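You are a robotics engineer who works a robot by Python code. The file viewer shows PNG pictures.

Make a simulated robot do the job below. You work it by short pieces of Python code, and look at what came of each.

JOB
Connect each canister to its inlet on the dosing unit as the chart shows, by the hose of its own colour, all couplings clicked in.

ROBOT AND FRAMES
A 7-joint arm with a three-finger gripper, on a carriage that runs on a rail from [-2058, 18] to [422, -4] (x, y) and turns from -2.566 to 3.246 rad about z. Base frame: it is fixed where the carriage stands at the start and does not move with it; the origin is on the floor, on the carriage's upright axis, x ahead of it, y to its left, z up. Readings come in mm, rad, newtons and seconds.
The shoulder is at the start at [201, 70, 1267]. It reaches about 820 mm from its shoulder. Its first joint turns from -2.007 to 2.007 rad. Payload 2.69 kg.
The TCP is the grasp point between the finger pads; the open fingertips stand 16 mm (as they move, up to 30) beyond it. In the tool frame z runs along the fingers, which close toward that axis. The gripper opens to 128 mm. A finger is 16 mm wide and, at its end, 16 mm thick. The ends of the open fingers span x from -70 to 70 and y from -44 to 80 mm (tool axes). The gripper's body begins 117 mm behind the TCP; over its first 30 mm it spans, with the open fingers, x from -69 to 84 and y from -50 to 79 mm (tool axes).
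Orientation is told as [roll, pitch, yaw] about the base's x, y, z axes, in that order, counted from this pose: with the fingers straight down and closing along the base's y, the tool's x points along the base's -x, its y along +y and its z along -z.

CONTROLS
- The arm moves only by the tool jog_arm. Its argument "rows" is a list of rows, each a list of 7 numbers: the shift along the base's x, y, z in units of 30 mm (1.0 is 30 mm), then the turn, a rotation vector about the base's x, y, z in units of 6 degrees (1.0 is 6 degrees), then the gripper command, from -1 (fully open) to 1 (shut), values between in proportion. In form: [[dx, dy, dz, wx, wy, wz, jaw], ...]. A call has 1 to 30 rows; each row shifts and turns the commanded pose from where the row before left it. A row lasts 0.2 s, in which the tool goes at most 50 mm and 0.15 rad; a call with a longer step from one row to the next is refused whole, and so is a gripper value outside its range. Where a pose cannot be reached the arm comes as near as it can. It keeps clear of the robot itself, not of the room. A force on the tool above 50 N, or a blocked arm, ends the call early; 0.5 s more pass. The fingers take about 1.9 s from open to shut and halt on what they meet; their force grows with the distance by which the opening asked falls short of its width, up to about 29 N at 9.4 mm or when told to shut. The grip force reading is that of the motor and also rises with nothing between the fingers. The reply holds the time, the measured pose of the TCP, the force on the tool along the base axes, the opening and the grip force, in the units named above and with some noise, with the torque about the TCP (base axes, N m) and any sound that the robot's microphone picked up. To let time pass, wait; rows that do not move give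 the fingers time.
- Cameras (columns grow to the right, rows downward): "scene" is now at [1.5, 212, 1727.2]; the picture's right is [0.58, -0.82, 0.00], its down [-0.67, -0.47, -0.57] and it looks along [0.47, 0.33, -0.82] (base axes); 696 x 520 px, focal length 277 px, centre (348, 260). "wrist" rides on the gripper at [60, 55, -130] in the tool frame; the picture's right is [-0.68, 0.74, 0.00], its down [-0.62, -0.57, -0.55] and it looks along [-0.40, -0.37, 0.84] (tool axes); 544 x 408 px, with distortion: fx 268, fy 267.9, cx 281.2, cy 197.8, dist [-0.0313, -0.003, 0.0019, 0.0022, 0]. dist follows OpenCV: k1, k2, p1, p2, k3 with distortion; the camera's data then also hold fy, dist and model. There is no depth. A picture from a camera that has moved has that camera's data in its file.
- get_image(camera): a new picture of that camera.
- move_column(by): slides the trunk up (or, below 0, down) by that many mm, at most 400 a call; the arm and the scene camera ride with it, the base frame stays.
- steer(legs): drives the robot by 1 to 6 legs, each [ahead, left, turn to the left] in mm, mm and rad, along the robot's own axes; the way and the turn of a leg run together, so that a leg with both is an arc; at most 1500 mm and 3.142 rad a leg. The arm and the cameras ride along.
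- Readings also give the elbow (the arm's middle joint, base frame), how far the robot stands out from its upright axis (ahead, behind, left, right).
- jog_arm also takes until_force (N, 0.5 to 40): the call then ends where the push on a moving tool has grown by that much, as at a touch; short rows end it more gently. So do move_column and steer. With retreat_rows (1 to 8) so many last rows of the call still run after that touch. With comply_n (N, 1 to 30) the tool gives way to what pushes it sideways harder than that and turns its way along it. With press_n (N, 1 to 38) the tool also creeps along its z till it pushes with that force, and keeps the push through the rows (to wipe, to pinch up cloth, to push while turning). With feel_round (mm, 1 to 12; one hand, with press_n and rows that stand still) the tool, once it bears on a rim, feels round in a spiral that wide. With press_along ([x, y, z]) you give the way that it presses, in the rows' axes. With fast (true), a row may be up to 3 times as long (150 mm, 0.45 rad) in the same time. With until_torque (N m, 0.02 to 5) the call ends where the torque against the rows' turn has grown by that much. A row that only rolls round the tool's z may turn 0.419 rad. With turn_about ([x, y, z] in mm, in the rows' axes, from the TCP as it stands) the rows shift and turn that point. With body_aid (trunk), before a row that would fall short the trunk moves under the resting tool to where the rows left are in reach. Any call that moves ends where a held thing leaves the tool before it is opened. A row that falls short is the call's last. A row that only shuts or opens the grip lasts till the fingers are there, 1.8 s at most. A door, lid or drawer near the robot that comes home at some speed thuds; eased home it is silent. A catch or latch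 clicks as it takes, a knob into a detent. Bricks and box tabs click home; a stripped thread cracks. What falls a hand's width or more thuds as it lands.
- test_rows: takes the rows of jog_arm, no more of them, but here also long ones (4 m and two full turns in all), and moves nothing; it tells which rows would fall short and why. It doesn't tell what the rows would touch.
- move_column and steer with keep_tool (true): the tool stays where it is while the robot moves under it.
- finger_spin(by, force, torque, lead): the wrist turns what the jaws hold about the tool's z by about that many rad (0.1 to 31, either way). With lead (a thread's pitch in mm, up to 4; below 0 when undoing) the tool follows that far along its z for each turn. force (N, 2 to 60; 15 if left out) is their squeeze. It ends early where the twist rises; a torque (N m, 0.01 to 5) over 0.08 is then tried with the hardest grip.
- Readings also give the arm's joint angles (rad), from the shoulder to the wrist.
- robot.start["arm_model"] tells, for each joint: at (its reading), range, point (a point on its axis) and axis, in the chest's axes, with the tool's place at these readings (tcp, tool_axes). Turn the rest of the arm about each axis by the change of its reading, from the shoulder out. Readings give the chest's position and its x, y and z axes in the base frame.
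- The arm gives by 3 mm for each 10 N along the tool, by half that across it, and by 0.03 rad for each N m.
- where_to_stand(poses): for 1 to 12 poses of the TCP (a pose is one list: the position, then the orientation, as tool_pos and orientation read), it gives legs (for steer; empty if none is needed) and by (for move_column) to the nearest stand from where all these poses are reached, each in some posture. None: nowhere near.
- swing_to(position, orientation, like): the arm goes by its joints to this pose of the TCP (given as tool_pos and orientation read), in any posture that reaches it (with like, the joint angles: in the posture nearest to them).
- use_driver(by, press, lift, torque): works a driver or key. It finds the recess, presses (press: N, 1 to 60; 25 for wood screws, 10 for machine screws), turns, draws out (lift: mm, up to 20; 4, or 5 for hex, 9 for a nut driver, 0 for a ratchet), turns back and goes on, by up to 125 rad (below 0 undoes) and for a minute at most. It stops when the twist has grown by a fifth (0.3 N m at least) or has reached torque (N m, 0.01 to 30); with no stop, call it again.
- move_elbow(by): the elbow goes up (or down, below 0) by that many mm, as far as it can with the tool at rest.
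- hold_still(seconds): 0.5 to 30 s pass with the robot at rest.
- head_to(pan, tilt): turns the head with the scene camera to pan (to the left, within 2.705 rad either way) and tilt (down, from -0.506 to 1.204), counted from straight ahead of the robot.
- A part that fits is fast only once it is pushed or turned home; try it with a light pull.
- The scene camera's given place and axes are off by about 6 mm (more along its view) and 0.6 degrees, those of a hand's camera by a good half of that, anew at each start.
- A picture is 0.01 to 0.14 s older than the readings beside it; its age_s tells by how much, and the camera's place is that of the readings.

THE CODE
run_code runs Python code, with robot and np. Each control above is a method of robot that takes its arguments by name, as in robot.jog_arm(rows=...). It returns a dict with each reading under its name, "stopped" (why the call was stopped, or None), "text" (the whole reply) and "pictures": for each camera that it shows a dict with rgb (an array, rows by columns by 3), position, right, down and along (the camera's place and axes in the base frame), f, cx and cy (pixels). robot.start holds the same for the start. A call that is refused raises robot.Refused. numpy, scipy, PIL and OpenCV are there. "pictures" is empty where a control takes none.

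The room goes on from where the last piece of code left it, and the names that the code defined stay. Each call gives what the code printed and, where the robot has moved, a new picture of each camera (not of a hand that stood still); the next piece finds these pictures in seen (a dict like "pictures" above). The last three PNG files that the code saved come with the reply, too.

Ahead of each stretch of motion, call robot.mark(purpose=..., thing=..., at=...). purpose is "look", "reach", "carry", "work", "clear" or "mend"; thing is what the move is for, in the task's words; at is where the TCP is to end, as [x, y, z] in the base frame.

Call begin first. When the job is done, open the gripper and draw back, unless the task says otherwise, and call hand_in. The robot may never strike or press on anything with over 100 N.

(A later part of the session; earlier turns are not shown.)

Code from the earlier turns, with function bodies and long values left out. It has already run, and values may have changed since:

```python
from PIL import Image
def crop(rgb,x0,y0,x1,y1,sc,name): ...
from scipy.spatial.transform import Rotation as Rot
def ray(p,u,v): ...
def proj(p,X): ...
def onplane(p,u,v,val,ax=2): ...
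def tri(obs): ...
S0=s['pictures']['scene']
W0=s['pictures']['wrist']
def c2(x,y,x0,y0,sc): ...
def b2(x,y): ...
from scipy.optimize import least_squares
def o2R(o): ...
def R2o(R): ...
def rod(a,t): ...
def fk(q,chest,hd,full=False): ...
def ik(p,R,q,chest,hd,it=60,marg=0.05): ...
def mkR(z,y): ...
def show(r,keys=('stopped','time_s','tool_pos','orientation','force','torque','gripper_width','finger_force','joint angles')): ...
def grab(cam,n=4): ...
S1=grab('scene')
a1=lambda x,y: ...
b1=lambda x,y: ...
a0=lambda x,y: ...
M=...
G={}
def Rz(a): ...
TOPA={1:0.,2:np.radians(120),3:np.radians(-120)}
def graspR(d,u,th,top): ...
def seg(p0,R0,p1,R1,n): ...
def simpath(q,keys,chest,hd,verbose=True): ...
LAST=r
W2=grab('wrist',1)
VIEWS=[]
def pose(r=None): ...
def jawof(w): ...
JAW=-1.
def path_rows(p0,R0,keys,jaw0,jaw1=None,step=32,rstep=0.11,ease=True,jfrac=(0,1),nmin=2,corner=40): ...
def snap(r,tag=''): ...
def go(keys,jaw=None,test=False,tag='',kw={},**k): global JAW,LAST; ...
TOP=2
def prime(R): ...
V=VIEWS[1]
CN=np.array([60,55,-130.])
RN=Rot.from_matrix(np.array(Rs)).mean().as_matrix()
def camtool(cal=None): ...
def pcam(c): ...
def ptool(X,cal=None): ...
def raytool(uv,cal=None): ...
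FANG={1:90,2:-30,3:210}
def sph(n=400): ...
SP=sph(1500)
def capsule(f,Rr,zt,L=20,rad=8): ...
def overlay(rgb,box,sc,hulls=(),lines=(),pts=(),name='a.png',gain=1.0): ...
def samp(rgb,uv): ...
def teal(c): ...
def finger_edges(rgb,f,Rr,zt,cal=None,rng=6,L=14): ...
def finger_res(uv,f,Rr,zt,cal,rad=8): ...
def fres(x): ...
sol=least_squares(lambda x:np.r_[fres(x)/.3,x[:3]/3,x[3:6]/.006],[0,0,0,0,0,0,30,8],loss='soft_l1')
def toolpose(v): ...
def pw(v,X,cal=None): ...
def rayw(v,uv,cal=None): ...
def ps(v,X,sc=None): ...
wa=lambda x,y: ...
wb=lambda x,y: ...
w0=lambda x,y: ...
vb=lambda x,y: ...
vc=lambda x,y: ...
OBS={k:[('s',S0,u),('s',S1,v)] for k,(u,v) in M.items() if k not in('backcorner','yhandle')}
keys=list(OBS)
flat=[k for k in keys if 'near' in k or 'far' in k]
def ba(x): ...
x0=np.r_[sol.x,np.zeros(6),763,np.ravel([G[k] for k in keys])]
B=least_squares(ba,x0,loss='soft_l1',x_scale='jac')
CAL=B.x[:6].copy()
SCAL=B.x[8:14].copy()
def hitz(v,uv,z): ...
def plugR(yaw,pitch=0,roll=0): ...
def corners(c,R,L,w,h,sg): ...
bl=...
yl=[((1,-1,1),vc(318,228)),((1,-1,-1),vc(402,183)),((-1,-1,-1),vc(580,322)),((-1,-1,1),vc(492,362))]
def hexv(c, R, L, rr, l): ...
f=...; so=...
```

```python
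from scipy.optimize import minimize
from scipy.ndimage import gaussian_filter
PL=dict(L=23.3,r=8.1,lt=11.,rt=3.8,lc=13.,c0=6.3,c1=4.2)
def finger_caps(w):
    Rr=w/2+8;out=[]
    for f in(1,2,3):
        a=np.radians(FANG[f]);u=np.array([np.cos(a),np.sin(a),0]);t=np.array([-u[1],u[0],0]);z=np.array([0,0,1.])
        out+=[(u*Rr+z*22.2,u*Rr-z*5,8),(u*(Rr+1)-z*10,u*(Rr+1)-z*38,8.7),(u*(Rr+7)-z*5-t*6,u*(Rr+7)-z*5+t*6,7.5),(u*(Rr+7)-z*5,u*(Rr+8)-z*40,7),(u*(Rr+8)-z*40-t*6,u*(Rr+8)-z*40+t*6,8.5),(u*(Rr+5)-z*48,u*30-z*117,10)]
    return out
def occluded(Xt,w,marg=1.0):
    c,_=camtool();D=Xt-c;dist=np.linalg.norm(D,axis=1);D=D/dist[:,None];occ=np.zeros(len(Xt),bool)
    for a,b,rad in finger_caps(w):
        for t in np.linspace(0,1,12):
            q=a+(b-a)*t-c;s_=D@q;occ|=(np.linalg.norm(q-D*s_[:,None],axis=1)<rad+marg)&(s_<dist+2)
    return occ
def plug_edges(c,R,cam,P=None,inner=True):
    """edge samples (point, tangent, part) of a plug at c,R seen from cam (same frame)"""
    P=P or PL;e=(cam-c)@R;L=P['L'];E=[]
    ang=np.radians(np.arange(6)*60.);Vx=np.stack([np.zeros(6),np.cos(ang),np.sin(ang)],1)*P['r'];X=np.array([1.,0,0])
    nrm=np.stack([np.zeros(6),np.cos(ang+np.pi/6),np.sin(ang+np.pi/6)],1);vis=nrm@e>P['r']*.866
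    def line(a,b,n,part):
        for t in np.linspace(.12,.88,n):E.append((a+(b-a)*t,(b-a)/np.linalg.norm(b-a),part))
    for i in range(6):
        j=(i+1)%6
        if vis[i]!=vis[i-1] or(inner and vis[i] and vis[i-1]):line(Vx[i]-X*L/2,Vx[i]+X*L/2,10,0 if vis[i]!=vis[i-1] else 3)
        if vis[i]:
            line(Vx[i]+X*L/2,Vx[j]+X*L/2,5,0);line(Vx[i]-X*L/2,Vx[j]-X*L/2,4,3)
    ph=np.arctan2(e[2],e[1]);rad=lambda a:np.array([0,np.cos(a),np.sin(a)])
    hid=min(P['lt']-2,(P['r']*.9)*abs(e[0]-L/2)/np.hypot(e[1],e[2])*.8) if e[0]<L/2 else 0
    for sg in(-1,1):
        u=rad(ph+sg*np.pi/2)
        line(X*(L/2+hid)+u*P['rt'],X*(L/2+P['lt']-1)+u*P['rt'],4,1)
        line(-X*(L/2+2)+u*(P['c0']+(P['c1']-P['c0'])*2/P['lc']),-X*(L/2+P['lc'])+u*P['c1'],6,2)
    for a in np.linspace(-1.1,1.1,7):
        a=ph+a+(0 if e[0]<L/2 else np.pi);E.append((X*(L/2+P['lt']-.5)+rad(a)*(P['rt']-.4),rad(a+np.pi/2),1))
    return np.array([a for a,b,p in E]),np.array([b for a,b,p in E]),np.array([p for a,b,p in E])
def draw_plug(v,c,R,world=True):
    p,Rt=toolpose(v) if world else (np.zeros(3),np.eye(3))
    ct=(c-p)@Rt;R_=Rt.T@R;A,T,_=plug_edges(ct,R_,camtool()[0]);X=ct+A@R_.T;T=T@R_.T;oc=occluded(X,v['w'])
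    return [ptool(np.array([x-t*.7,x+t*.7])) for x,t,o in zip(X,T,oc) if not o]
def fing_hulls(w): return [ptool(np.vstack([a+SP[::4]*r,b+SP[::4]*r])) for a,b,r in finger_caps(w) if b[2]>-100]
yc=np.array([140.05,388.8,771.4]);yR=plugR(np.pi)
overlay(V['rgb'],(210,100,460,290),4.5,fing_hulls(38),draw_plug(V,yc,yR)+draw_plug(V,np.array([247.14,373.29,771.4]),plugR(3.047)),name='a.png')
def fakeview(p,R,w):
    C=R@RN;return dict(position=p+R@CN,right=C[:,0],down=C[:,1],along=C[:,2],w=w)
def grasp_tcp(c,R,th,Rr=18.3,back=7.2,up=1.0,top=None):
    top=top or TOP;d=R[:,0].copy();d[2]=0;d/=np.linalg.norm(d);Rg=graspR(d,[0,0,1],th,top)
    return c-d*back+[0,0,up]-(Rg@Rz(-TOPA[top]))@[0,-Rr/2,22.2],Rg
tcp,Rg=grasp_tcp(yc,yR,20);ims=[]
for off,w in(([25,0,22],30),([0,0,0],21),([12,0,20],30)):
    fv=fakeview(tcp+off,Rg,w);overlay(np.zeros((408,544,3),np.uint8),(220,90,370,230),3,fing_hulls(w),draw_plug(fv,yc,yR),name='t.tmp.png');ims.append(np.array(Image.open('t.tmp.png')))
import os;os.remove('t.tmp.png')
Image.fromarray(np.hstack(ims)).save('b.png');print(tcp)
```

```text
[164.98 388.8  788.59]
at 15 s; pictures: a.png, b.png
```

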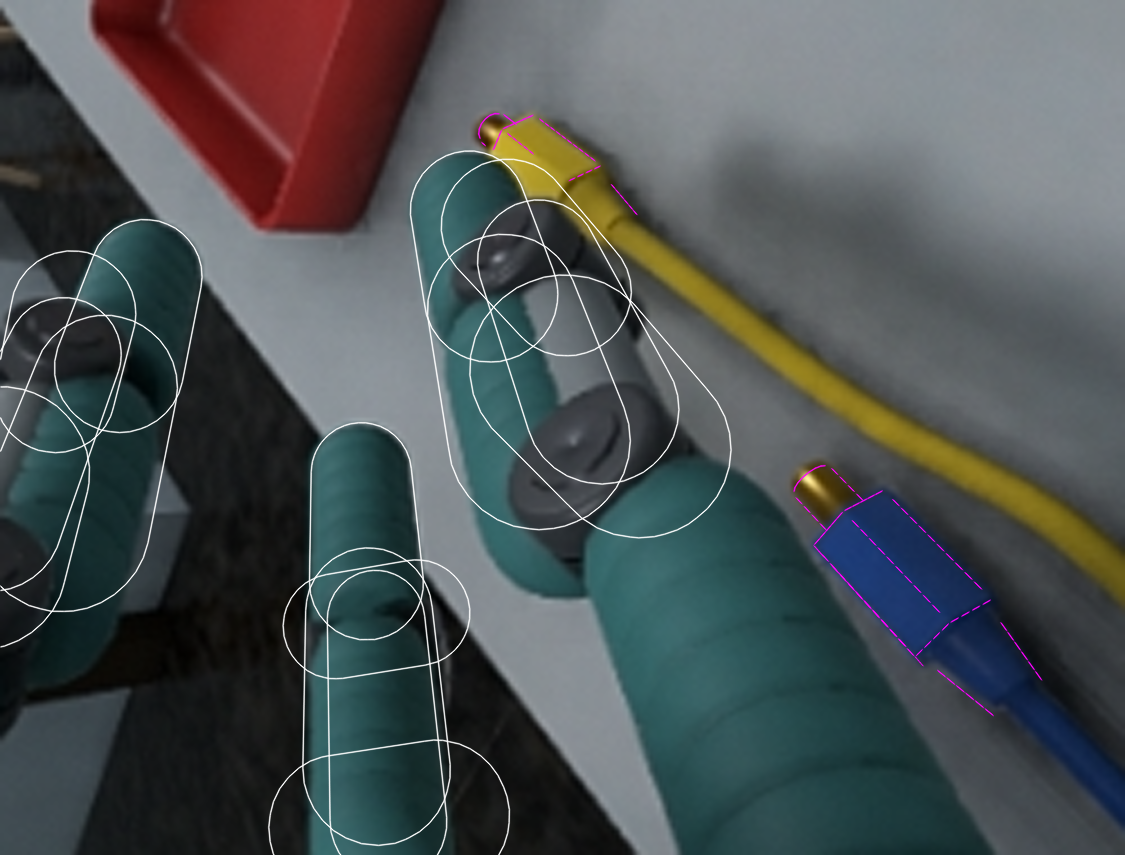

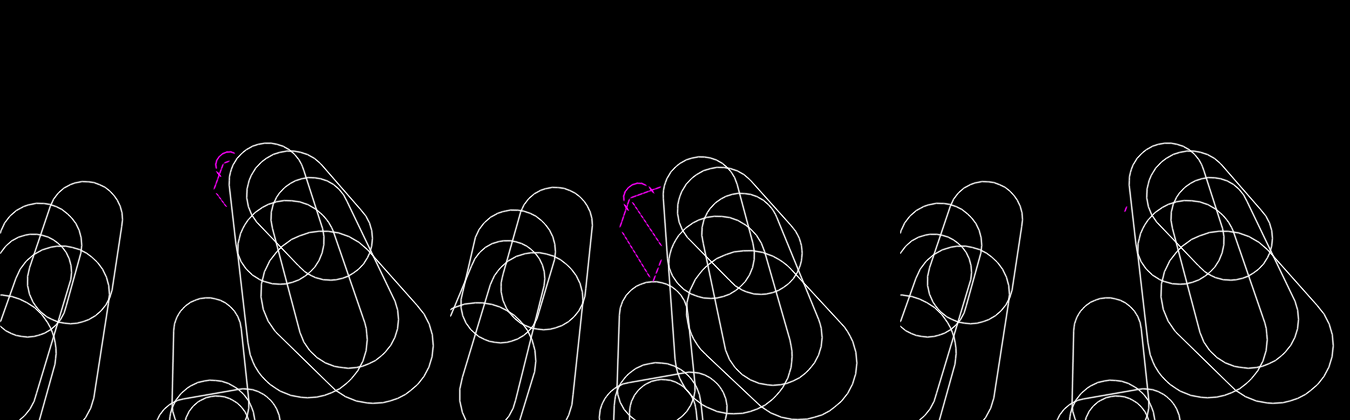

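```python
def finger_caps(w):
    Rr=w/2+8;out=[]
    for f in(1,2,3):
        a=np.radians(FANG[f]);u=np.array([np.cos(a),np.sin(a),0]);t=np.array([-u[1],u[0],0]);z=np.array([0,0,1.])
        out+=[(u*Rr+z*22.2,u*Rr-z*5,8),(u*Rr-z*14,u*Rr-z*42,8.3),(u*(Rr+6)-z*12-t*3,u*(Rr+6)-z*12+t*3,7.5),(u*(Rr+7)-z*12,u*(Rr+7)-z*44,6),(u*(Rr+7)-z*44-t*3,u*(Rr+7)-z*44+t*3,8.5),(u*(Rr+5)-z*52,u*30-z*117,10)]
    return out
def pose(r=None):
    if r is not None: return np.array(r['tool_pos'],float),o2R(r['orientation'])
    return toolpose(VIEWS[-1])
def go(keys,jaw=None,test=False,tag='',kw={},**k):
    global LAST,JAW
    p,R=pose();rows=path_rows(p,R,keys,JAW,jaw,**k)
    assert len(rows)<=30,len(rows)
    t=robot.test_rows(rows=rows)['text']
    if test or 'every row is in reach' not in t:
        print(len(rows),'rows;',t);return None
    r=robot.jog_arm(rows=rows,**kw);LAST=r;JAW=rows[-1][6];show(r);snap(r,tag)
    p1,R1=pose();print('   view',len(VIEWS)-1,'err',p1-keys[-1][0],np.degrees(Rot.from_matrix(R1@keys[-1][1].T).as_rotvec()),'read-cam',VIEWS[-1]['tp']-p1)
    return r
r=go([(tcp+[22,0,12],Rg)],jaw=jawof(30),step=20,tag='ynear low')
v=VIEWS[-1]
overlay(v['rgb'],(230,90,370,220),8,[],draw_plug(v,yc,yR),name='a.png')
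```

```text
stopped=None | time_s=16.5 | tool_pos=[187.5, 390.4, 802.4] | orientation=[-0.939, 0.945, -1.026] | force=[0.2, 0.2, 0.2] | torque=[-0.02, 0.04, 0.0] | gripper_width=30.2 | finger_force=0.1 | joint angles=[-0.688, 0.813, 2.018, 1.407, 0.876, 1.307, -0.124]
   >> ["joints allow a turn about the tool's z of: [3.316, -3.142]"]
   view 2 err [2.34 0.86 1.72] [-0.22 -0.37  0.28] read-cam [-1.82  0.74  0.09]
at 17 s; pictures: scene, wrist, a.png
```

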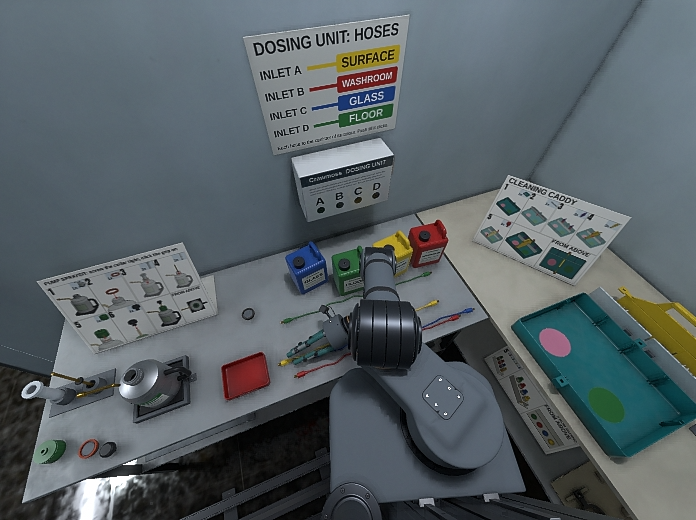

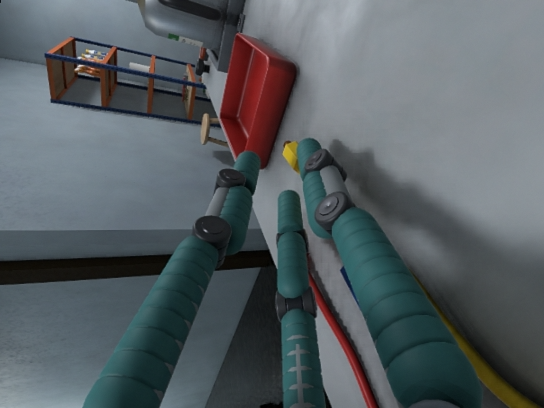

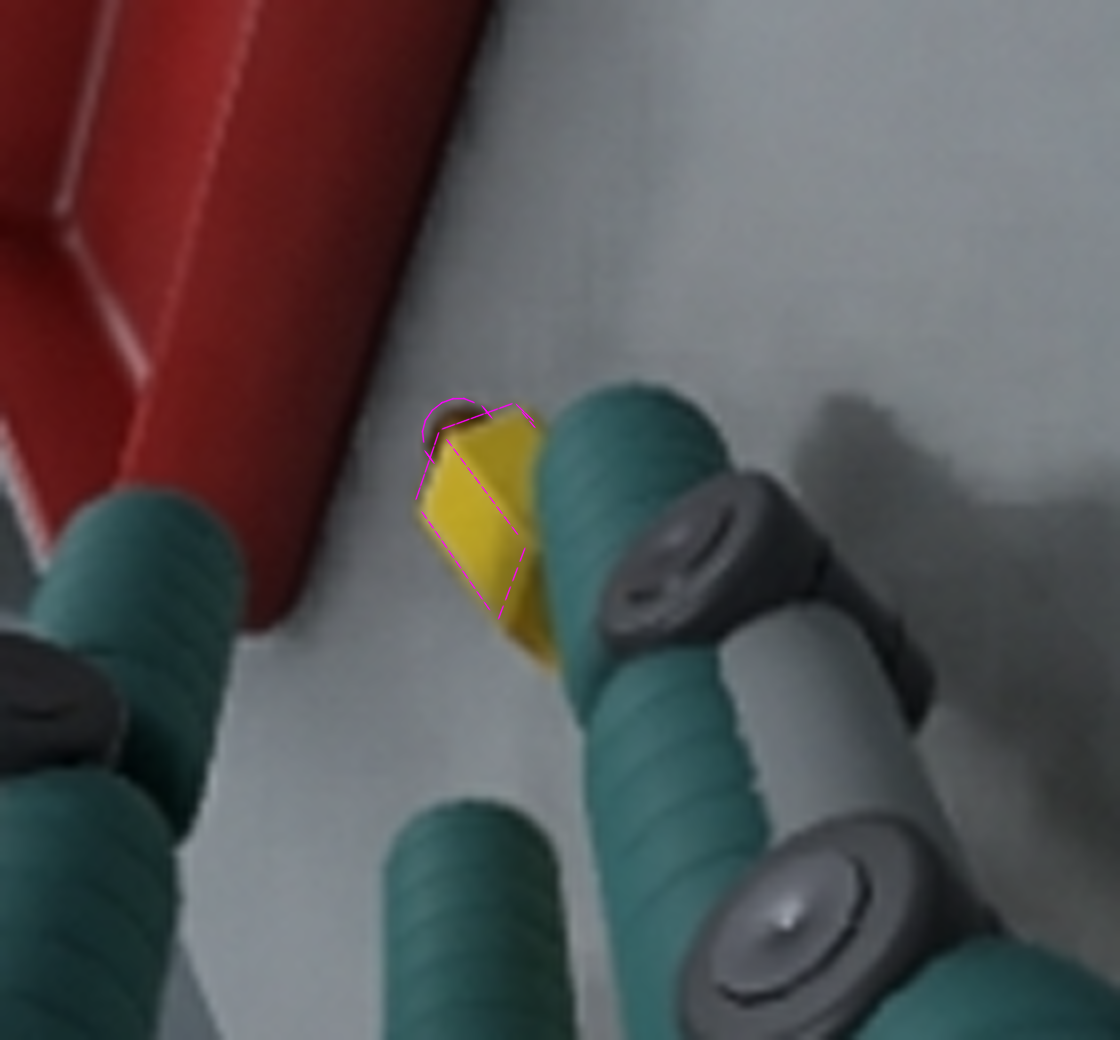

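```python
def gradimg(rgb,sig):
    a=np.sqrt(rgb.astype(float)+8)*16
    return np.stack([np.stack([gaussian_filter(a[...,c],sig,order=o) for c in range(3)],-1) for o in((0,1),(1,0))],0)
def getgrad(v,sig):
    v.setdefault('g',{})
    if sig not in v['g']: v['g'][sig]=gradimg(v['rgb'],sig)
    return v['g'][sig]
def bil(g,uv):
    x=np.clip(uv[:,0],0,g.shape[2]-1.001);y=np.clip(uv[:,1],0,g.shape[1]-1.001);i=x.astype(int);j=y.astype(int);a=(x-i)[None,:,None];b=(y-j)[None,:,None]
    return g[:,j,i]*(1-a)*(1-b)+g[:,j,i+1]*a*(1-b)+g[:,j+1,i]*(1-a)*b+g[:,j+1,i+1]*a*b
def edge_score(v,X,T,sig):
    uv=ptool(X);t=ptool(X+T*.3)-uv;t/=np.linalg.norm(t,axis=1)[:,None]+1e-9
    g=bil(getgrad(v,sig),uv);gn=np.linalg.norm(g[0]*t[:,1:2]-g[1]*t[:,0:1],axis=1)*sig
    return np.sqrt(gn+1)
def fit_plug(views,fun,x0,scale,prior=None,world=True,sigs=(2.,1.2,.8),starts=1,seed=0):
    """fun(x)->(c,R[,P]); maximises edge strength along the model's visible edges"""
    x=np.array(x0,float);scale=np.array(scale,float);cam=camtool()[0]
    TP=[toolpose(v) if world else (np.zeros(3),np.eye(3)) for v in views]
    def prep(x):
        o=fun(x);ms=[]
        for v,(p,Rt) in zip(views,TP):
            ct=(o[0]-p)@Rt;R_=Rt.T@o[1];A,T,pt=plug_edges(ct,R_,cam,o[2] if len(o)>2 else None);m=~occluded(ct+A@R_.T,v['w'],1.3);ms.append((A,T,m,(cam-ct)@R_))
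        return ms
    def cost(z,ms,sig):
        xx=z*scale;o=fun(xx);s_=0
        for v,(p,Rt),(A,T,m,e) in zip(views,TP,ms):
            ct=(o[0]-p)@Rt;R_=Rt.T@o[1]
            if len(o)>2: A,T,_=plug_edges(np.zeros(3),np.eye(3),e,o[2])
            if m.any() and len(A)==len(m): s_+=edge_score(v,ct+A[m]@R_.T,T[m]@R_.T,sig).sum()
        return -s_+(0 if prior is None else .5*(((xx-x0)/prior)**2).sum())
    for sig in sigs:
        ms=prep(x);best=None;rs=np.random.RandomState(seed)
        for k in range(starts if sig==sigs[0] else 1):
            z=x/scale+(rs.randn(len(x))*1.5 if k else 0)
            o=minimize(cost,z,args=(ms,sig),method='Nelder-Mead',options=dict(initial_simplex=np.vstack([z,z+np.eye(len(z))*.7]),xatol=.02,fatol=.01,maxfev=1500))
            if best is None or o.fun<best.fun:best=o
        x=best.x*scale
    return x,-best.fun/max(1,sum(m[2].sum() for m in ms))
x,sc=fit_plug([VIEWS[1],VIEWS[2]],lambda x:(x[:3],plugR(x[3],0,x[4])),[*yc,np.pi,0],[1,1,1,.03,.05],prior=[3,3,3,.1,.05]);print(x,np.degrees(x[3:]),sc)
yc=x[:3];yR=plugR(x[3],0,x[4])
ks=['L','r','lt','rt','c0','c1']
xb,sc=fit_plug([VIEWS[1]],lambda x:(np.r_[x[:2],yc[2]],plugR(x[2]),{**PL,**dict(zip(ks,x[3:]))}),[247.14,373.29,3.047,23.3,8.1,11,3.8,5.8,3.7],[1,1,.03,.5,.3,.5,.3,.3,.3],sigs=(1.,.7));print(xb,sc)
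PL.update(dict(zip(ks,xb[3:])))
overlay(VIEWS[1]['rgb'],(295,110,460,275),6.5,[],draw_plug(V,yc,yR)+draw_plug(V,np.r_[xb[:2],yc[2]],plugR(xb[2])),name='b.png')
overlay(v['rgb'],(260,120,340,190),12,[],draw_plug(v,yc,yR),name='a.png')
```

```text
[137.11 387.32 769.19   3.15   0.06] [180.66   3.16] 4.334887631367254
[246.19 372.65   3.06  23.73   8.67  11.92   3.59   5.96   3.73] 3.6071655413935355
at 17 s; pictures: b.png, a.png
```

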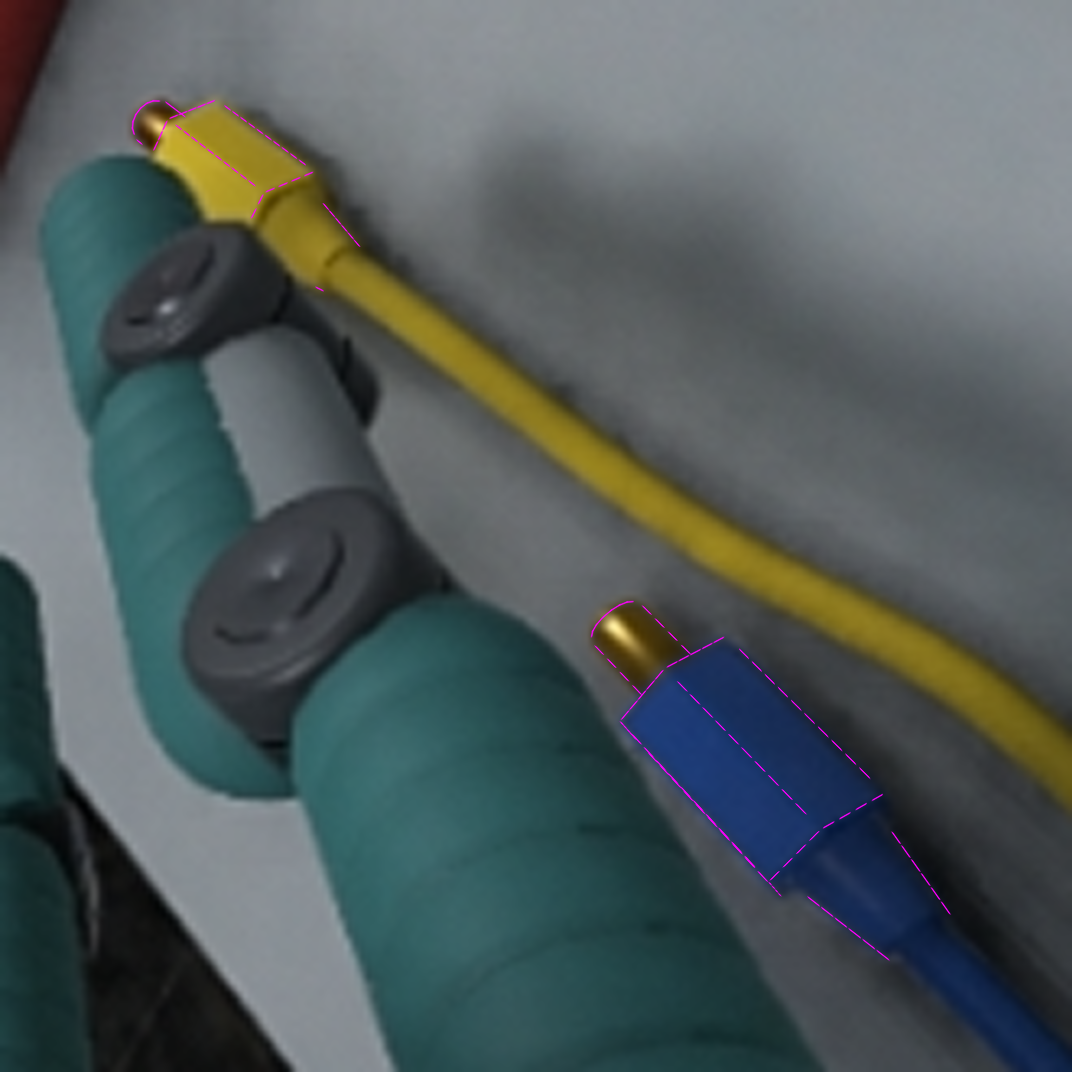

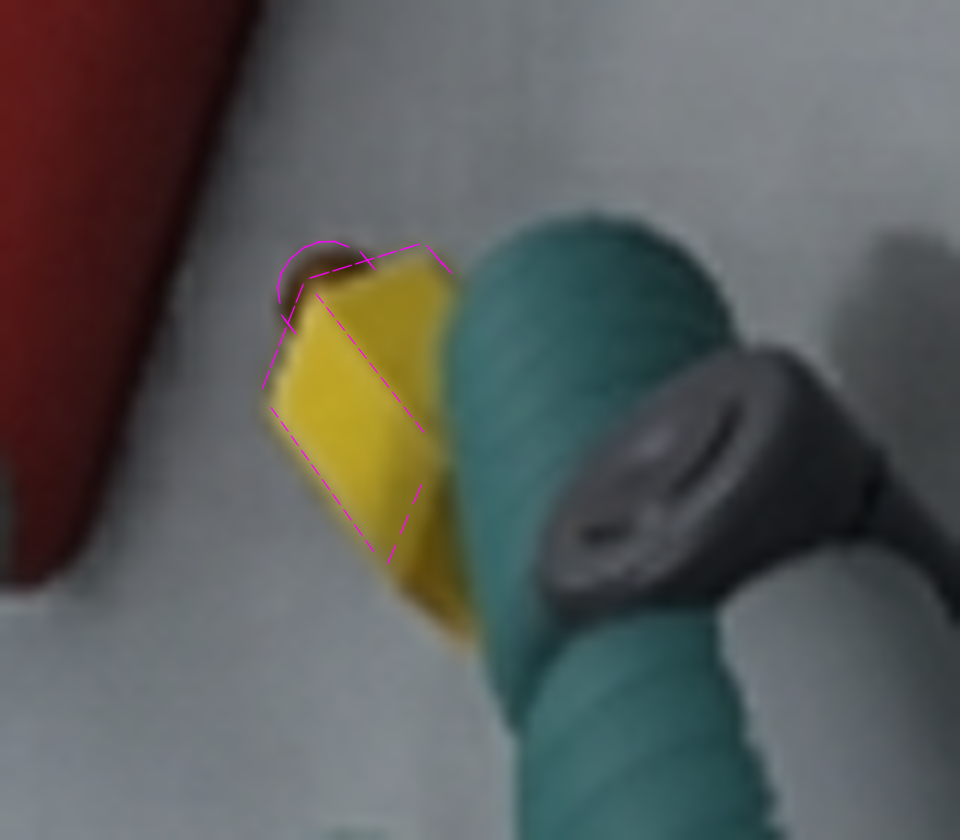

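```python
PL.update(L=23.8,r=8.25,lt=11.5,rt=3.5,c0=5.8,c1=3.6)
def raw(rows,tag='',**kw):
    global LAST,JAW
    rows=[[float(a) for a in r] for r in rows]
    r=robot.jog_arm(rows=rows,**kw);LAST=r;JAW=rows[-1][6];show(r);snap(r,tag);print('   view',len(VIEWS)-1,'pose',pose()[0]);return r
def lin(d,n,jaw=None): return [[*(np.array(d,float)/n/30),0,0,0,JAW if jaw is None else jaw]]*n
tcp,Rg=grasp_tcp(yc,plugR(np.radians(180.3)),20)
p,R=pose();mid=np.r_[tcp[0]+1.5,tcp[1]+.3,793.]
rows=path_rows(p,R,[(mid,Rg)],JAW,step=5,ease=False)+lin([0,0,-8],10)
r=raw(rows,'ynear touch',until_force=3)
v=VIEWS[-1]
overlay(v['rgb'],(250,125,340,205),11,[],draw_plug(v,yc,yR),name='a.png')
```

```text
stopped=stopped in row 14: the force on the tool changed by as much as was asked; the commanded pose now lies on the row's line, as far along as the tool got | time_s=19.8 | tool_pos=[161.7, 390.8, 788.0] | orientation=[-0.941, 0.949, -1.029] | force=[-1.1, 0.8, 2.0] | torque=[0.06, -0.16, -0.02] | gripper_width=30.2 | finger_force=0.2 | joint angles=[-0.74, 0.78, 2.079, 1.319, 0.935, 1.349, -0.12]
   >> ["joints allow a turn about the tool's z of: [3.142, -3.316]", "stopped in row 14: the force on the tool changed by as much as was asked; the commanded pose now lies on the row's line, as far along as the tool got"]
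   view 3 pose [163.06 389.43 788.72]
at 20 s; pictures: scene, wrist, a.png
```

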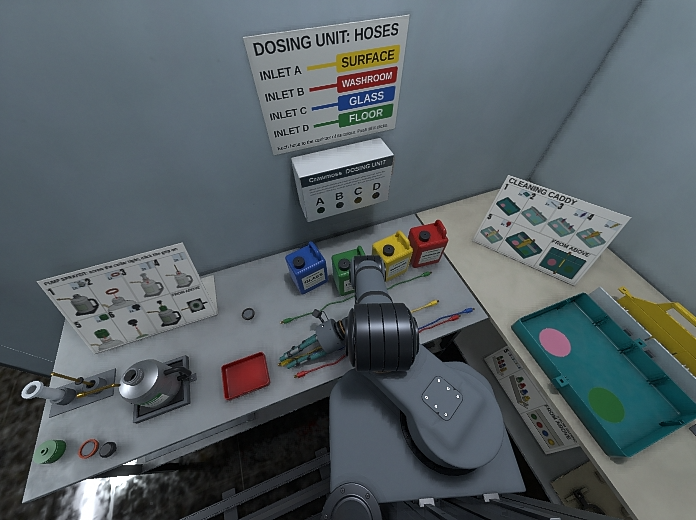

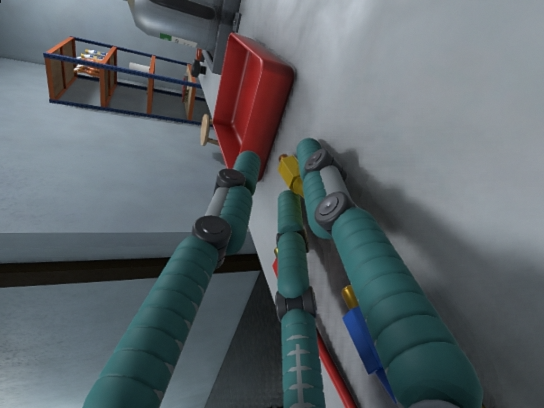

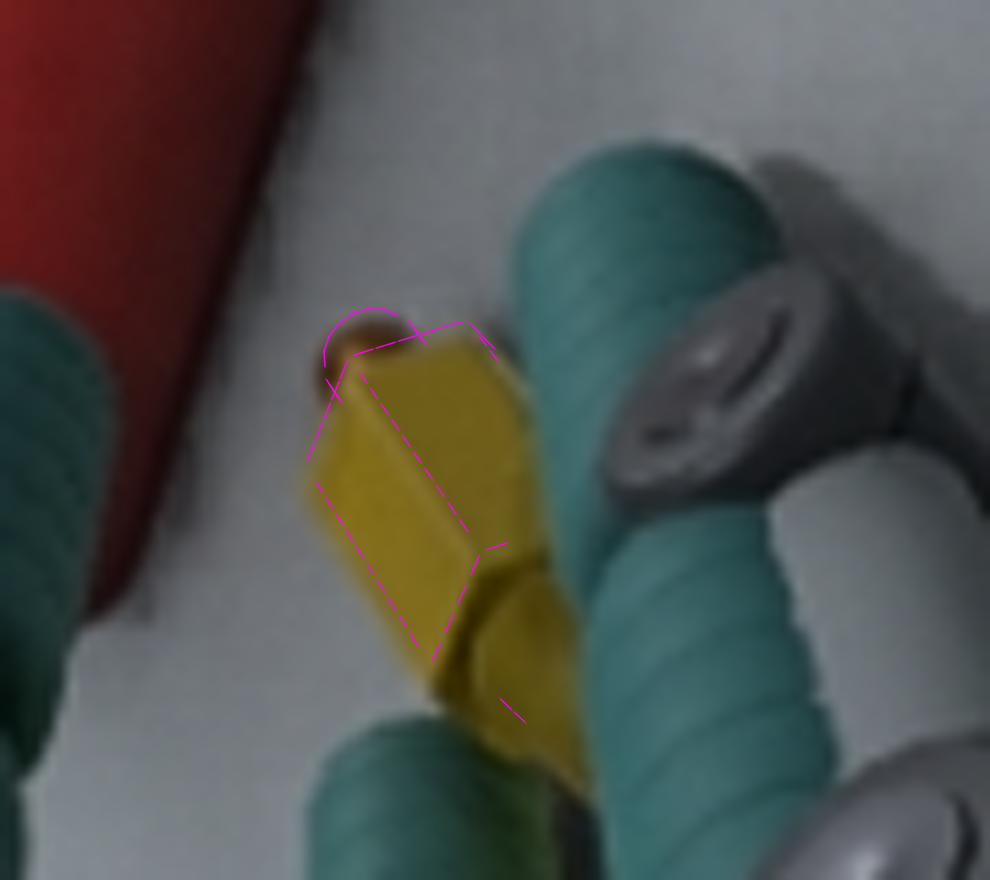

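```python
r=robot.hold_still(seconds=0.6);print(r['text'])
x,sc=fit_plug([VIEWS[1],VIEWS[2],VIEWS[3]],lambda x:(x[:3],plugR(x[3])),[*yc,np.pi],[1,1,1,.03],prior=[3,3,3,.1]);print(x,np.degrees(x[3:]),sc)
yc=x[:3];yR=plugR(x[3])
xb2,sc=fit_plug([VIEWS[1],VIEWS[3]],lambda x:(x[:3],plugR(x[3])),[246.2,372.7,769.2,3.06],[1,1,1,.03],prior=[3,3,3,.1]);print(xb2,np.degrees(xb2[3:]),sc)
overlay(VIEWS[3]['rgb'],(240,120,520,408),3.8,[],draw_plug(VIEWS[3],yc,yR)+draw_plug(VIEWS[3],xb2[:3],plugR(xb2[3])),name='a.png',gain=1.4)
S3=grab('scene',1);crop(S3['rgb'],270,290,370,385,10,'b.png')
```

```text
time_s: 20.4
tool_pos: [161.7, 390.8, 788.0]
orientation: [-0.941, 0.949, -1.029]
force: [-0.4, -1.0, 2.7]
mean force: [-0.53, 0.28, 2.39]
torque: [0.05, -0.15, 0.01]
gripper_width: 30.2
finger_force: 0.1
joint angles: [-0.74, 0.78, 2.079, 1.319, 0.935, 1.349, -0.12]
elbow: [435.9, 415.6, 1118.4]
trunk travel left (down, up): [-906.0, 84.0]
robot x, y, heading: [400.1, -2.3, 1.262]
stands out: [480.0, 906.0, 2586.0, 256.0]
chest position: [400.7, -4.4, 1289.8]
chest axes: [[0.304, 0.9527, 0.0001], [-0.9527, 0.304, 0.0], [0.0, -0.0001, 1.0]]
head pan, tilt: [-0.049, 0.949]
[137.97 387.56 769.53   3.16] [181.09] 4.148147625814953
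[246.65 373.27 770.87   3.06] [175.09] 3.684010089510747
at 20 s; pictures: scene, wrist, a.png, b.png
```

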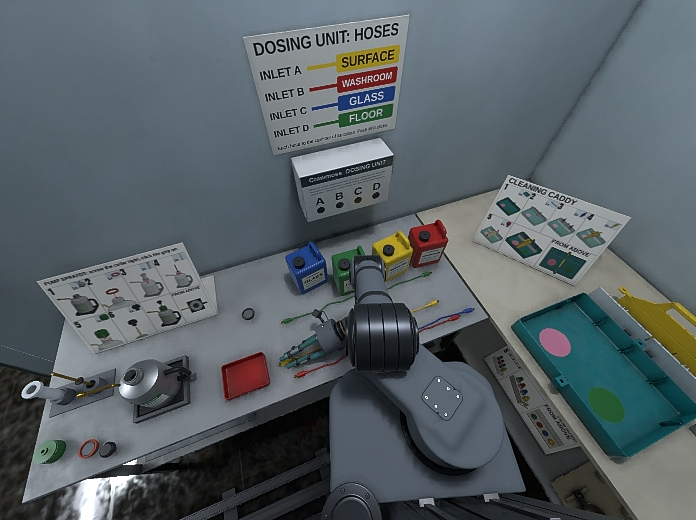

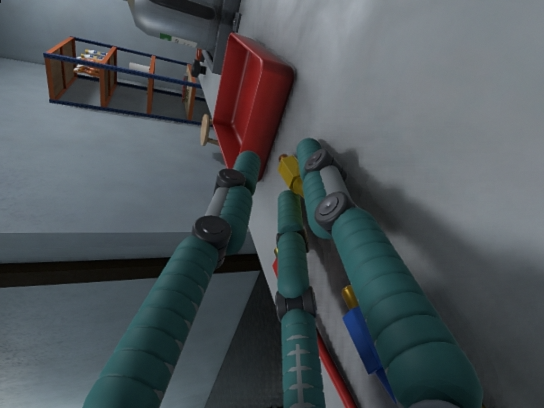

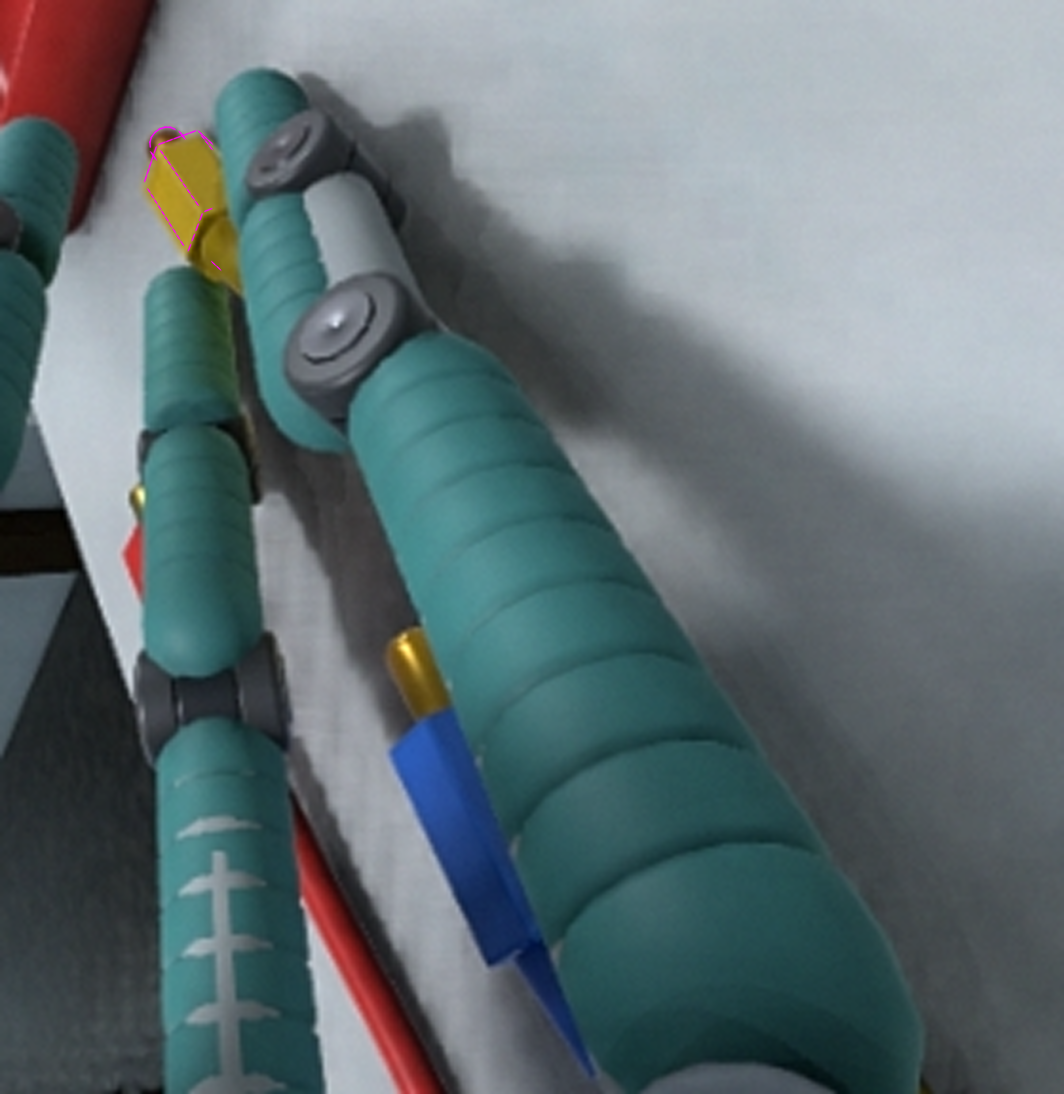

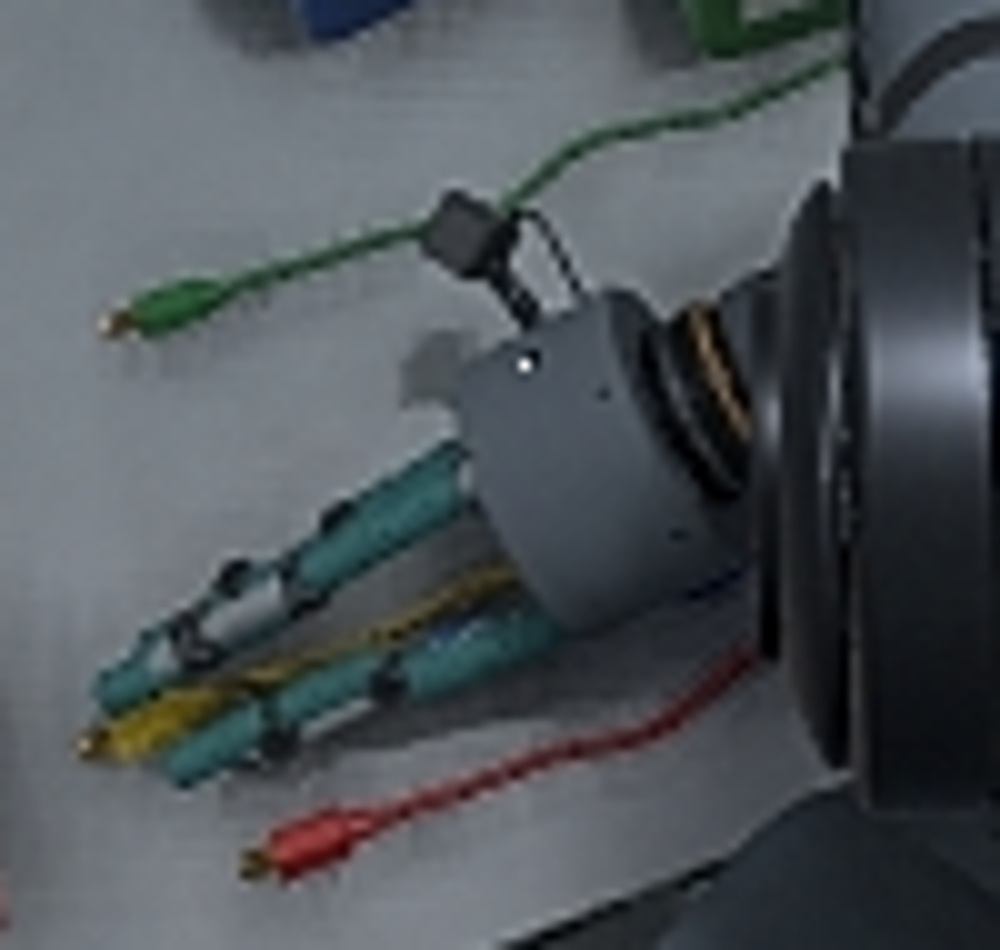

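```python
ZP=770.2;ZS=770.3
def pinch_pose(c,yaw,th,w,back=7.4,zs=None,top=None):
    top=top or TOP;d=np.array([np.cos(yaw),np.sin(yaw),0]);Rg=graspR(d,[0,0,1],th,top);q=np.array(c,float)-d*back;q[2]=ZS if zs is None else zs
    return q-(Rg@Rz(-TOPA[top]))@[0,-(w/2+8)/2,22.2],Rg
def rowto(p0,R0,p1,R1,jaw): return [*((p1-p0)/30),*(Rot.from_matrix(R1@R0.T).as_rotvec()/np.radians(6)),jaw]
p,R=pose();yaw=np.radians(180.5)
p1,R1=pinch_pose(yc,yaw,22,24);p2,R2=pinch_pose(yc,yaw,22,20)
print(p,p1,p2)
robot.mark(purpose='reach',thing='yellow hose, left plug',at=[float(a) for a in p2])
rows=[rowto(p,R,p1,R1,jawof(24)),[0]*6+[jawof(24)],rowto(p1,R1,p2,R2,jawof(24)),[0]*6+[1],[0]*6+[1],[0]*6+[1]]
r=raw(rows,'ynear pinched')
v=VIEWS[-1]
overlay(v['rgb'],(245,130,335,215),11,[],draw_plug(v,yc,yR),name='a.png',gain=1.3)
```

```text
[163.06 389.43 788.72] [162.2  387.77 787.89] [162.58 387.78 786.96]
stopped=None | time_s=22.4 | tool_pos=[159.1, 389.2, 788.1] | orientation=[-0.891, 0.934, -0.987] | force=[-0.5, 0.5, -0.3] | torque=[0.02, -0.02, -0.03] | gripper_width=22.1 | finger_force=27.5 | joint angles=[-0.764, 0.799, 2.051, 1.374, 0.979, 1.304, -0.14]
   >> ['mean force: [-0.03, 0.1, -0.15]', "joints allow a turn about the tool's z of: [3.316, -3.316]"]
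   view 4 pose [161.35 385.92 786.31]
at 22 s; pictures: scene, wrist, a.png
```

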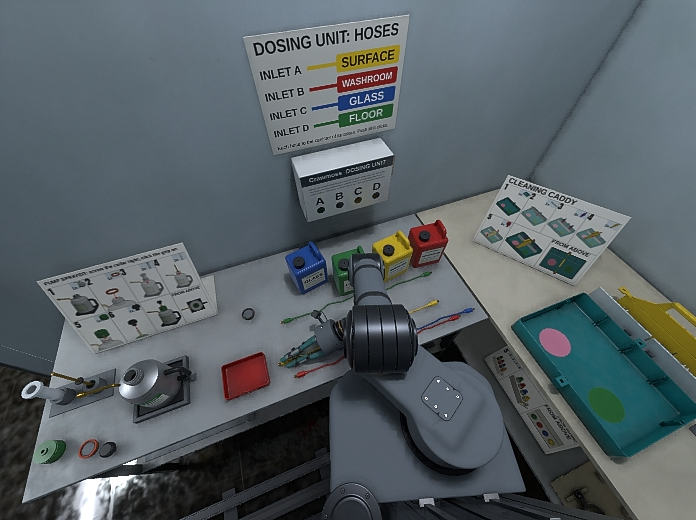

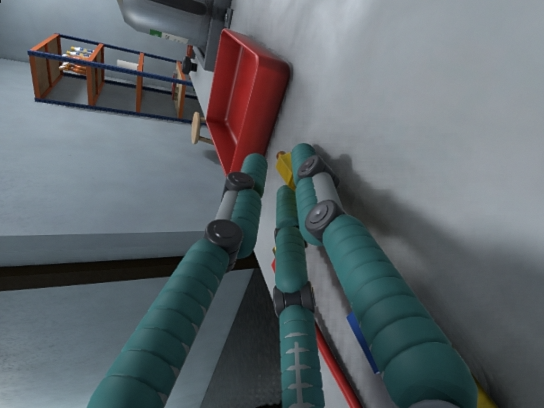

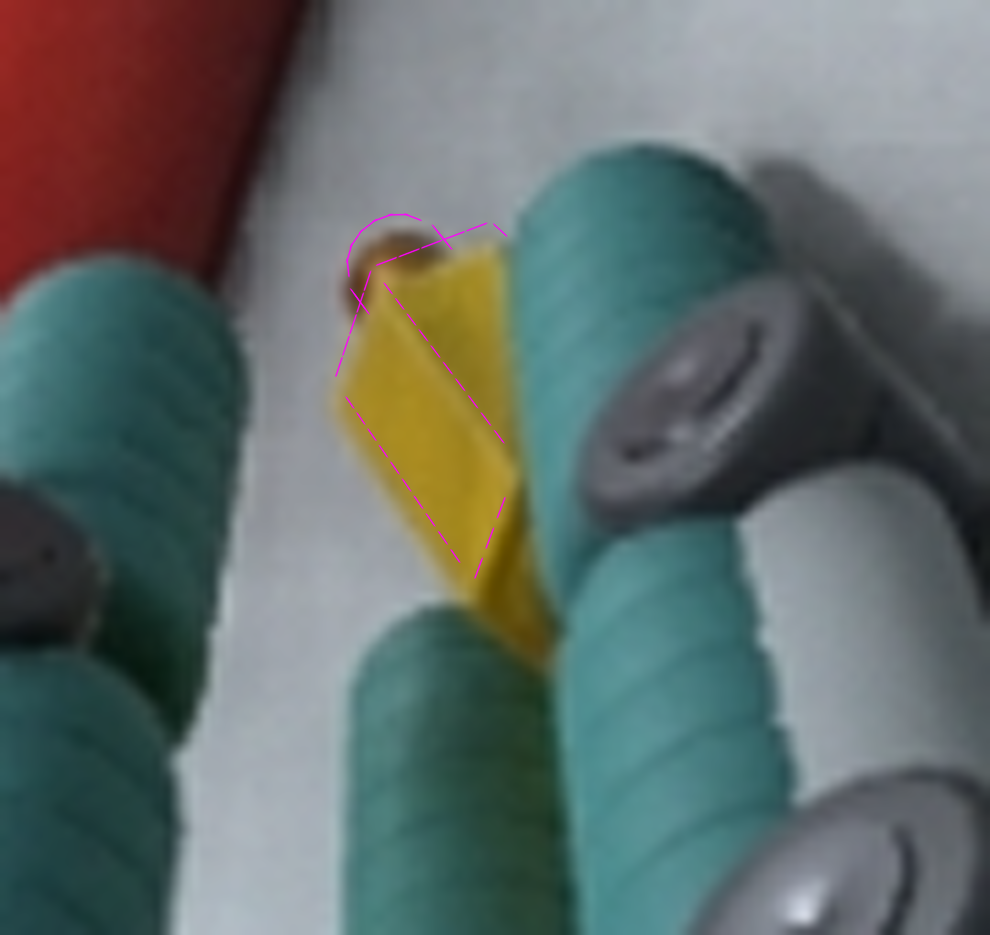

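```python
print(LAST['chest position'],LAST['chest axes'],LAST['robot x, y, heading'])
CH=np.array([400.7,-4.3,1289.8]);HD=np.arctan2(.9527,.304)
for i,v in enumerate(VIEWS[1:],1):
    pc,Rc=toolpose(v);pf,Rf=fk(v['q'],CH,HD)
    print(i,'cam',pc,'read-cam',v['tp']-pc,'fk-cam',pf-pc,'fk-read',pf-v['tp'],'rot',np.degrees(Rot.from_matrix(v['tR']@Rc.T).as_rotvec()),np.degrees(Rot.from_matrix(Rf@Rc.T).as_rotvec()))
sv=seen['wrist'];print(sv['position'],VIEWS[4]['position'])
def Rp(top=None): return Rz(-TOPA[top or TOP])   # primed axes in tool frame
def inhand(x,w,top=None):
    """x: back (pinch behind body centre), h (axis offset along plug's top), theta, yaw, roll, lateral"""
    P_=Rp(top);th=np.radians(x[2]);d=np.array([0,np.sin(th),np.cos(th)]);u=np.array([0,np.cos(th),-np.sin(th)])
    R=np.stack([d,np.cross(u,d),u],1)@Rz(np.radians(x[3]));q=np.array([x[5],-(w/2+8)/2,22.2])+u*x[1]
    return P_@(q+R[:,0]*x[0]),P_@R@rod([1.,0,0],np.radians(x[4]))
def fit_hand(v,x0,prior=(3,2,5,4,10,.4),starts=1,name='a.png'):
    x,sc=fit_plug([v],lambda x:inhand(x,v['w']),x0,[1,.7,2,2,4,.3],prior=np.array(prior,float),world=False,starts=starts,sigs=(1.5,1.,.7))
    c,R=inhand(x,v['w']);print('hand fit back,h,theta,yaw,roll,lat',x,'score %.2f'%sc)
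    if name:overlay(v['rgb'],(250,128,325,203),12,[ptool(capsule(f,v['w']/2+8,30.2)) for f in(1,2,3)],draw_plug(v,c,R,False),name=name,gain=1.3)
    return x
xh=fit_hand(VIEWS[4],[7.4,-.5,22,0,0,0])
```

```text
[400.8, -4.2, 1289.8] [[0.304, 0.9527, -0.0001], [-0.9527, 0.304, 0.0], [0.0, 0.0001, 1.0]] [400.1, -2.3, 1.262]
1 cam [208.66 383.21 865.21] read-cam [-0.46  0.39 -0.01] fk-cam [-1.78 -1.26  1.33] fk-read [-1.32 -1.65  1.34] rot [-0.02 -0.09 -0.11] [-0.1  -0.03  0.06]
2 cam [189.32 389.66 802.31] read-cam [-1.82  0.74  0.09] fk-cam [-1.79 -0.79  0.9 ] fk-read [ 0.03 -1.53  0.81] rot [-0.02  0.13  0.18] [-0.01  0.07  0.17]
3 cam [163.06 389.43 788.72] read-cam [-1.36  1.37 -0.72] fk-cam [-1.34  0.25  0.2 ] fk-read [ 0.02 -1.12  0.93] rot [-0.06  0.01 -0.04] [-0.05  0.   -0.03]
4 cam [161.35 385.92 786.31] read-cam [-2.25  3.28  1.79] fk-cam [-1.29  1.17  1.47] fk-read [ 0.95 -2.11 -0.32] rot [-0.08  0.04  0.08] [-0.13  0.05 -0.01]
[272.2 464.1 857.9] [272.2 464.1 857.9]
hand fit back,h,theta,yaw,roll,lat [ 5.96  0.09 22.31 -0.71  6.34  0.01] score 4.03
at 22 s; pictures: a.png
```

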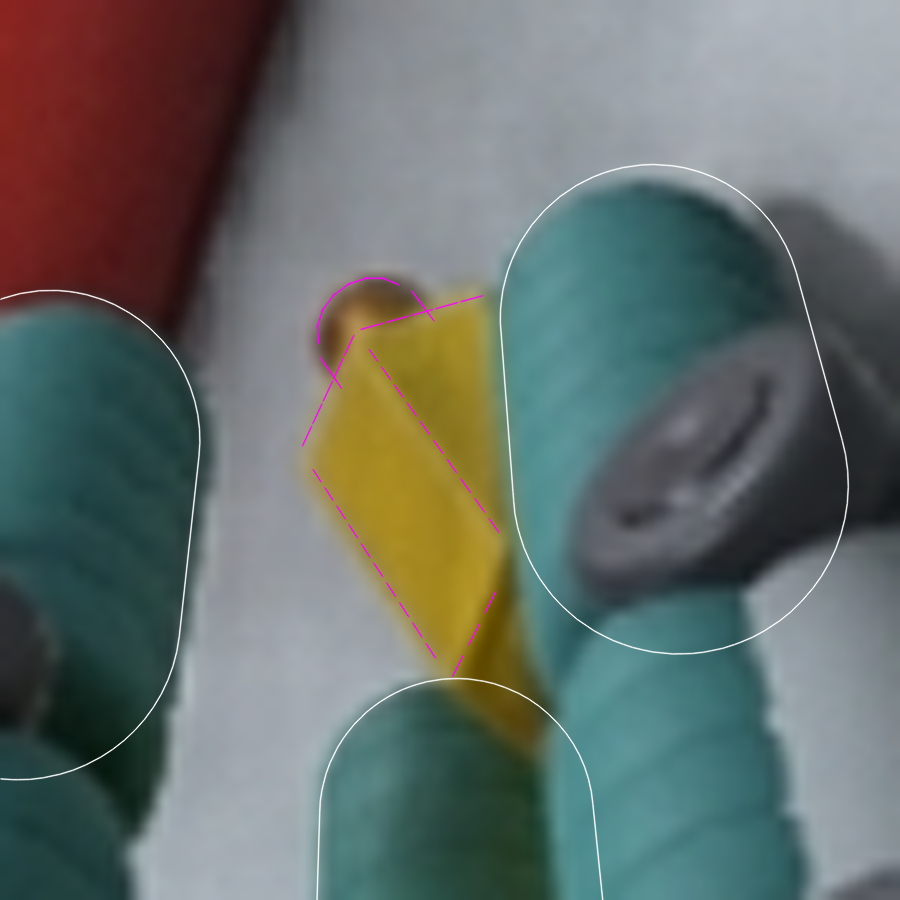

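```python
FB=np.array([.6,1.0,-.7])
for v in VIEWS[1:]: v['ch']=CH.copy();v['hd']=HD
campose=toolpose
def toolpose(v):
    if 'ch' not in v: return campose(v)
    if 'fkp' not in v: v['fkp']=fk(v['q'],v['ch'],v['hd'])
    return v['fkp'][0]+FB,v['fkp'][1]
def snap(r,tag=''):
    p=dict(robot.get_image(camera='wrist')['pictures']['wrist']);p['tp'],p['tR']=pose(r);p['tag']=tag;p['w']=r['gripper_width'];p['q']=r['joint angles']
    p['ch']=np.array(r['chest position']);a=r['chest axes'][0];p['hd']=np.arctan2(a[1],a[0]);VIEWS.append(p);return p
def fit_fingers(v):
    for f in(1,2,3):
        e=finger_edges(v['rgb'],f,v['w']/2+8,29.5,cal=CAL,rng=5)
        if len(e)<6:print(f,'few');continue
        o=least_squares(lambda x:finger_res(e,f,x[0],x[1],CAL,7.85),[v['w']/2+8,30],loss='soft_l1',f_scale=.2);print(f,len(e),'R %.2f (nominal %.2f) tip %.2f'%(o.x[0],v['w']/2+8,o.x[1]))
for i in(1,2,3,4):print('view',i);fit_fingers(VIEWS[i])
x,sc=fit_plug([VIEWS[1],VIEWS[2],VIEWS[3]],lambda x:(x[:3],plugR(x[3])),[*yc,np.pi],[1,1,1,.03],prior=[3,3,3,.1]);print(x,np.degrees(x[3:]),sc)
xb2,sc=fit_plug([VIEWS[1],VIEWS[3]],lambda x:(x[:3],plugR(x[3])),[246.2,372.7,769.2,3.06],[1,1,1,.03],prior=[3,3,3,.1]);print(xb2,np.degrees(xb2[3:]),sc)
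p,R=pose();c,Rr=inhand(xh,22.1);print(p,p+R@c,R@Rr[:,0])
```

```text
view 1
1 20 R 27.05 (nominal 27.00) tip 29.92
2 12 R 26.79 (nominal 27.00) tip 30.26
3 23 R 26.49 (nominal 27.00) tip 29.44
view 2
1 26 R 22.96 (nominal 23.10) tip 30.18
2 15 R 23.30 (nominal 23.10) tip 29.69
3 34 R 22.79 (nominal 23.10) tip 29.49
view 3
1 22 R 22.88 (nominal 23.10) tip 30.29
2 few
3 19 R 22.73 (nominal 23.10) tip 29.33
view 4
1 25 R 18.26 (nominal 19.05) tip 29.62
2 14 R 18.42 (nominal 19.05) tip 30.93
3 17 R 18.46 (nominal 19.05) tip 29.28
[134.7  386.51 768.11   3.14] [179.86] 4.117565462314281
[245.33 372.6  770.99   3.06] [175.18] 3.680972067400175
[160.65 388.09 787.08] [137.66 388.02 770.08] [-1.    0.01  0.01]
at 22 s; pictures: none, as the robot has not moved
```

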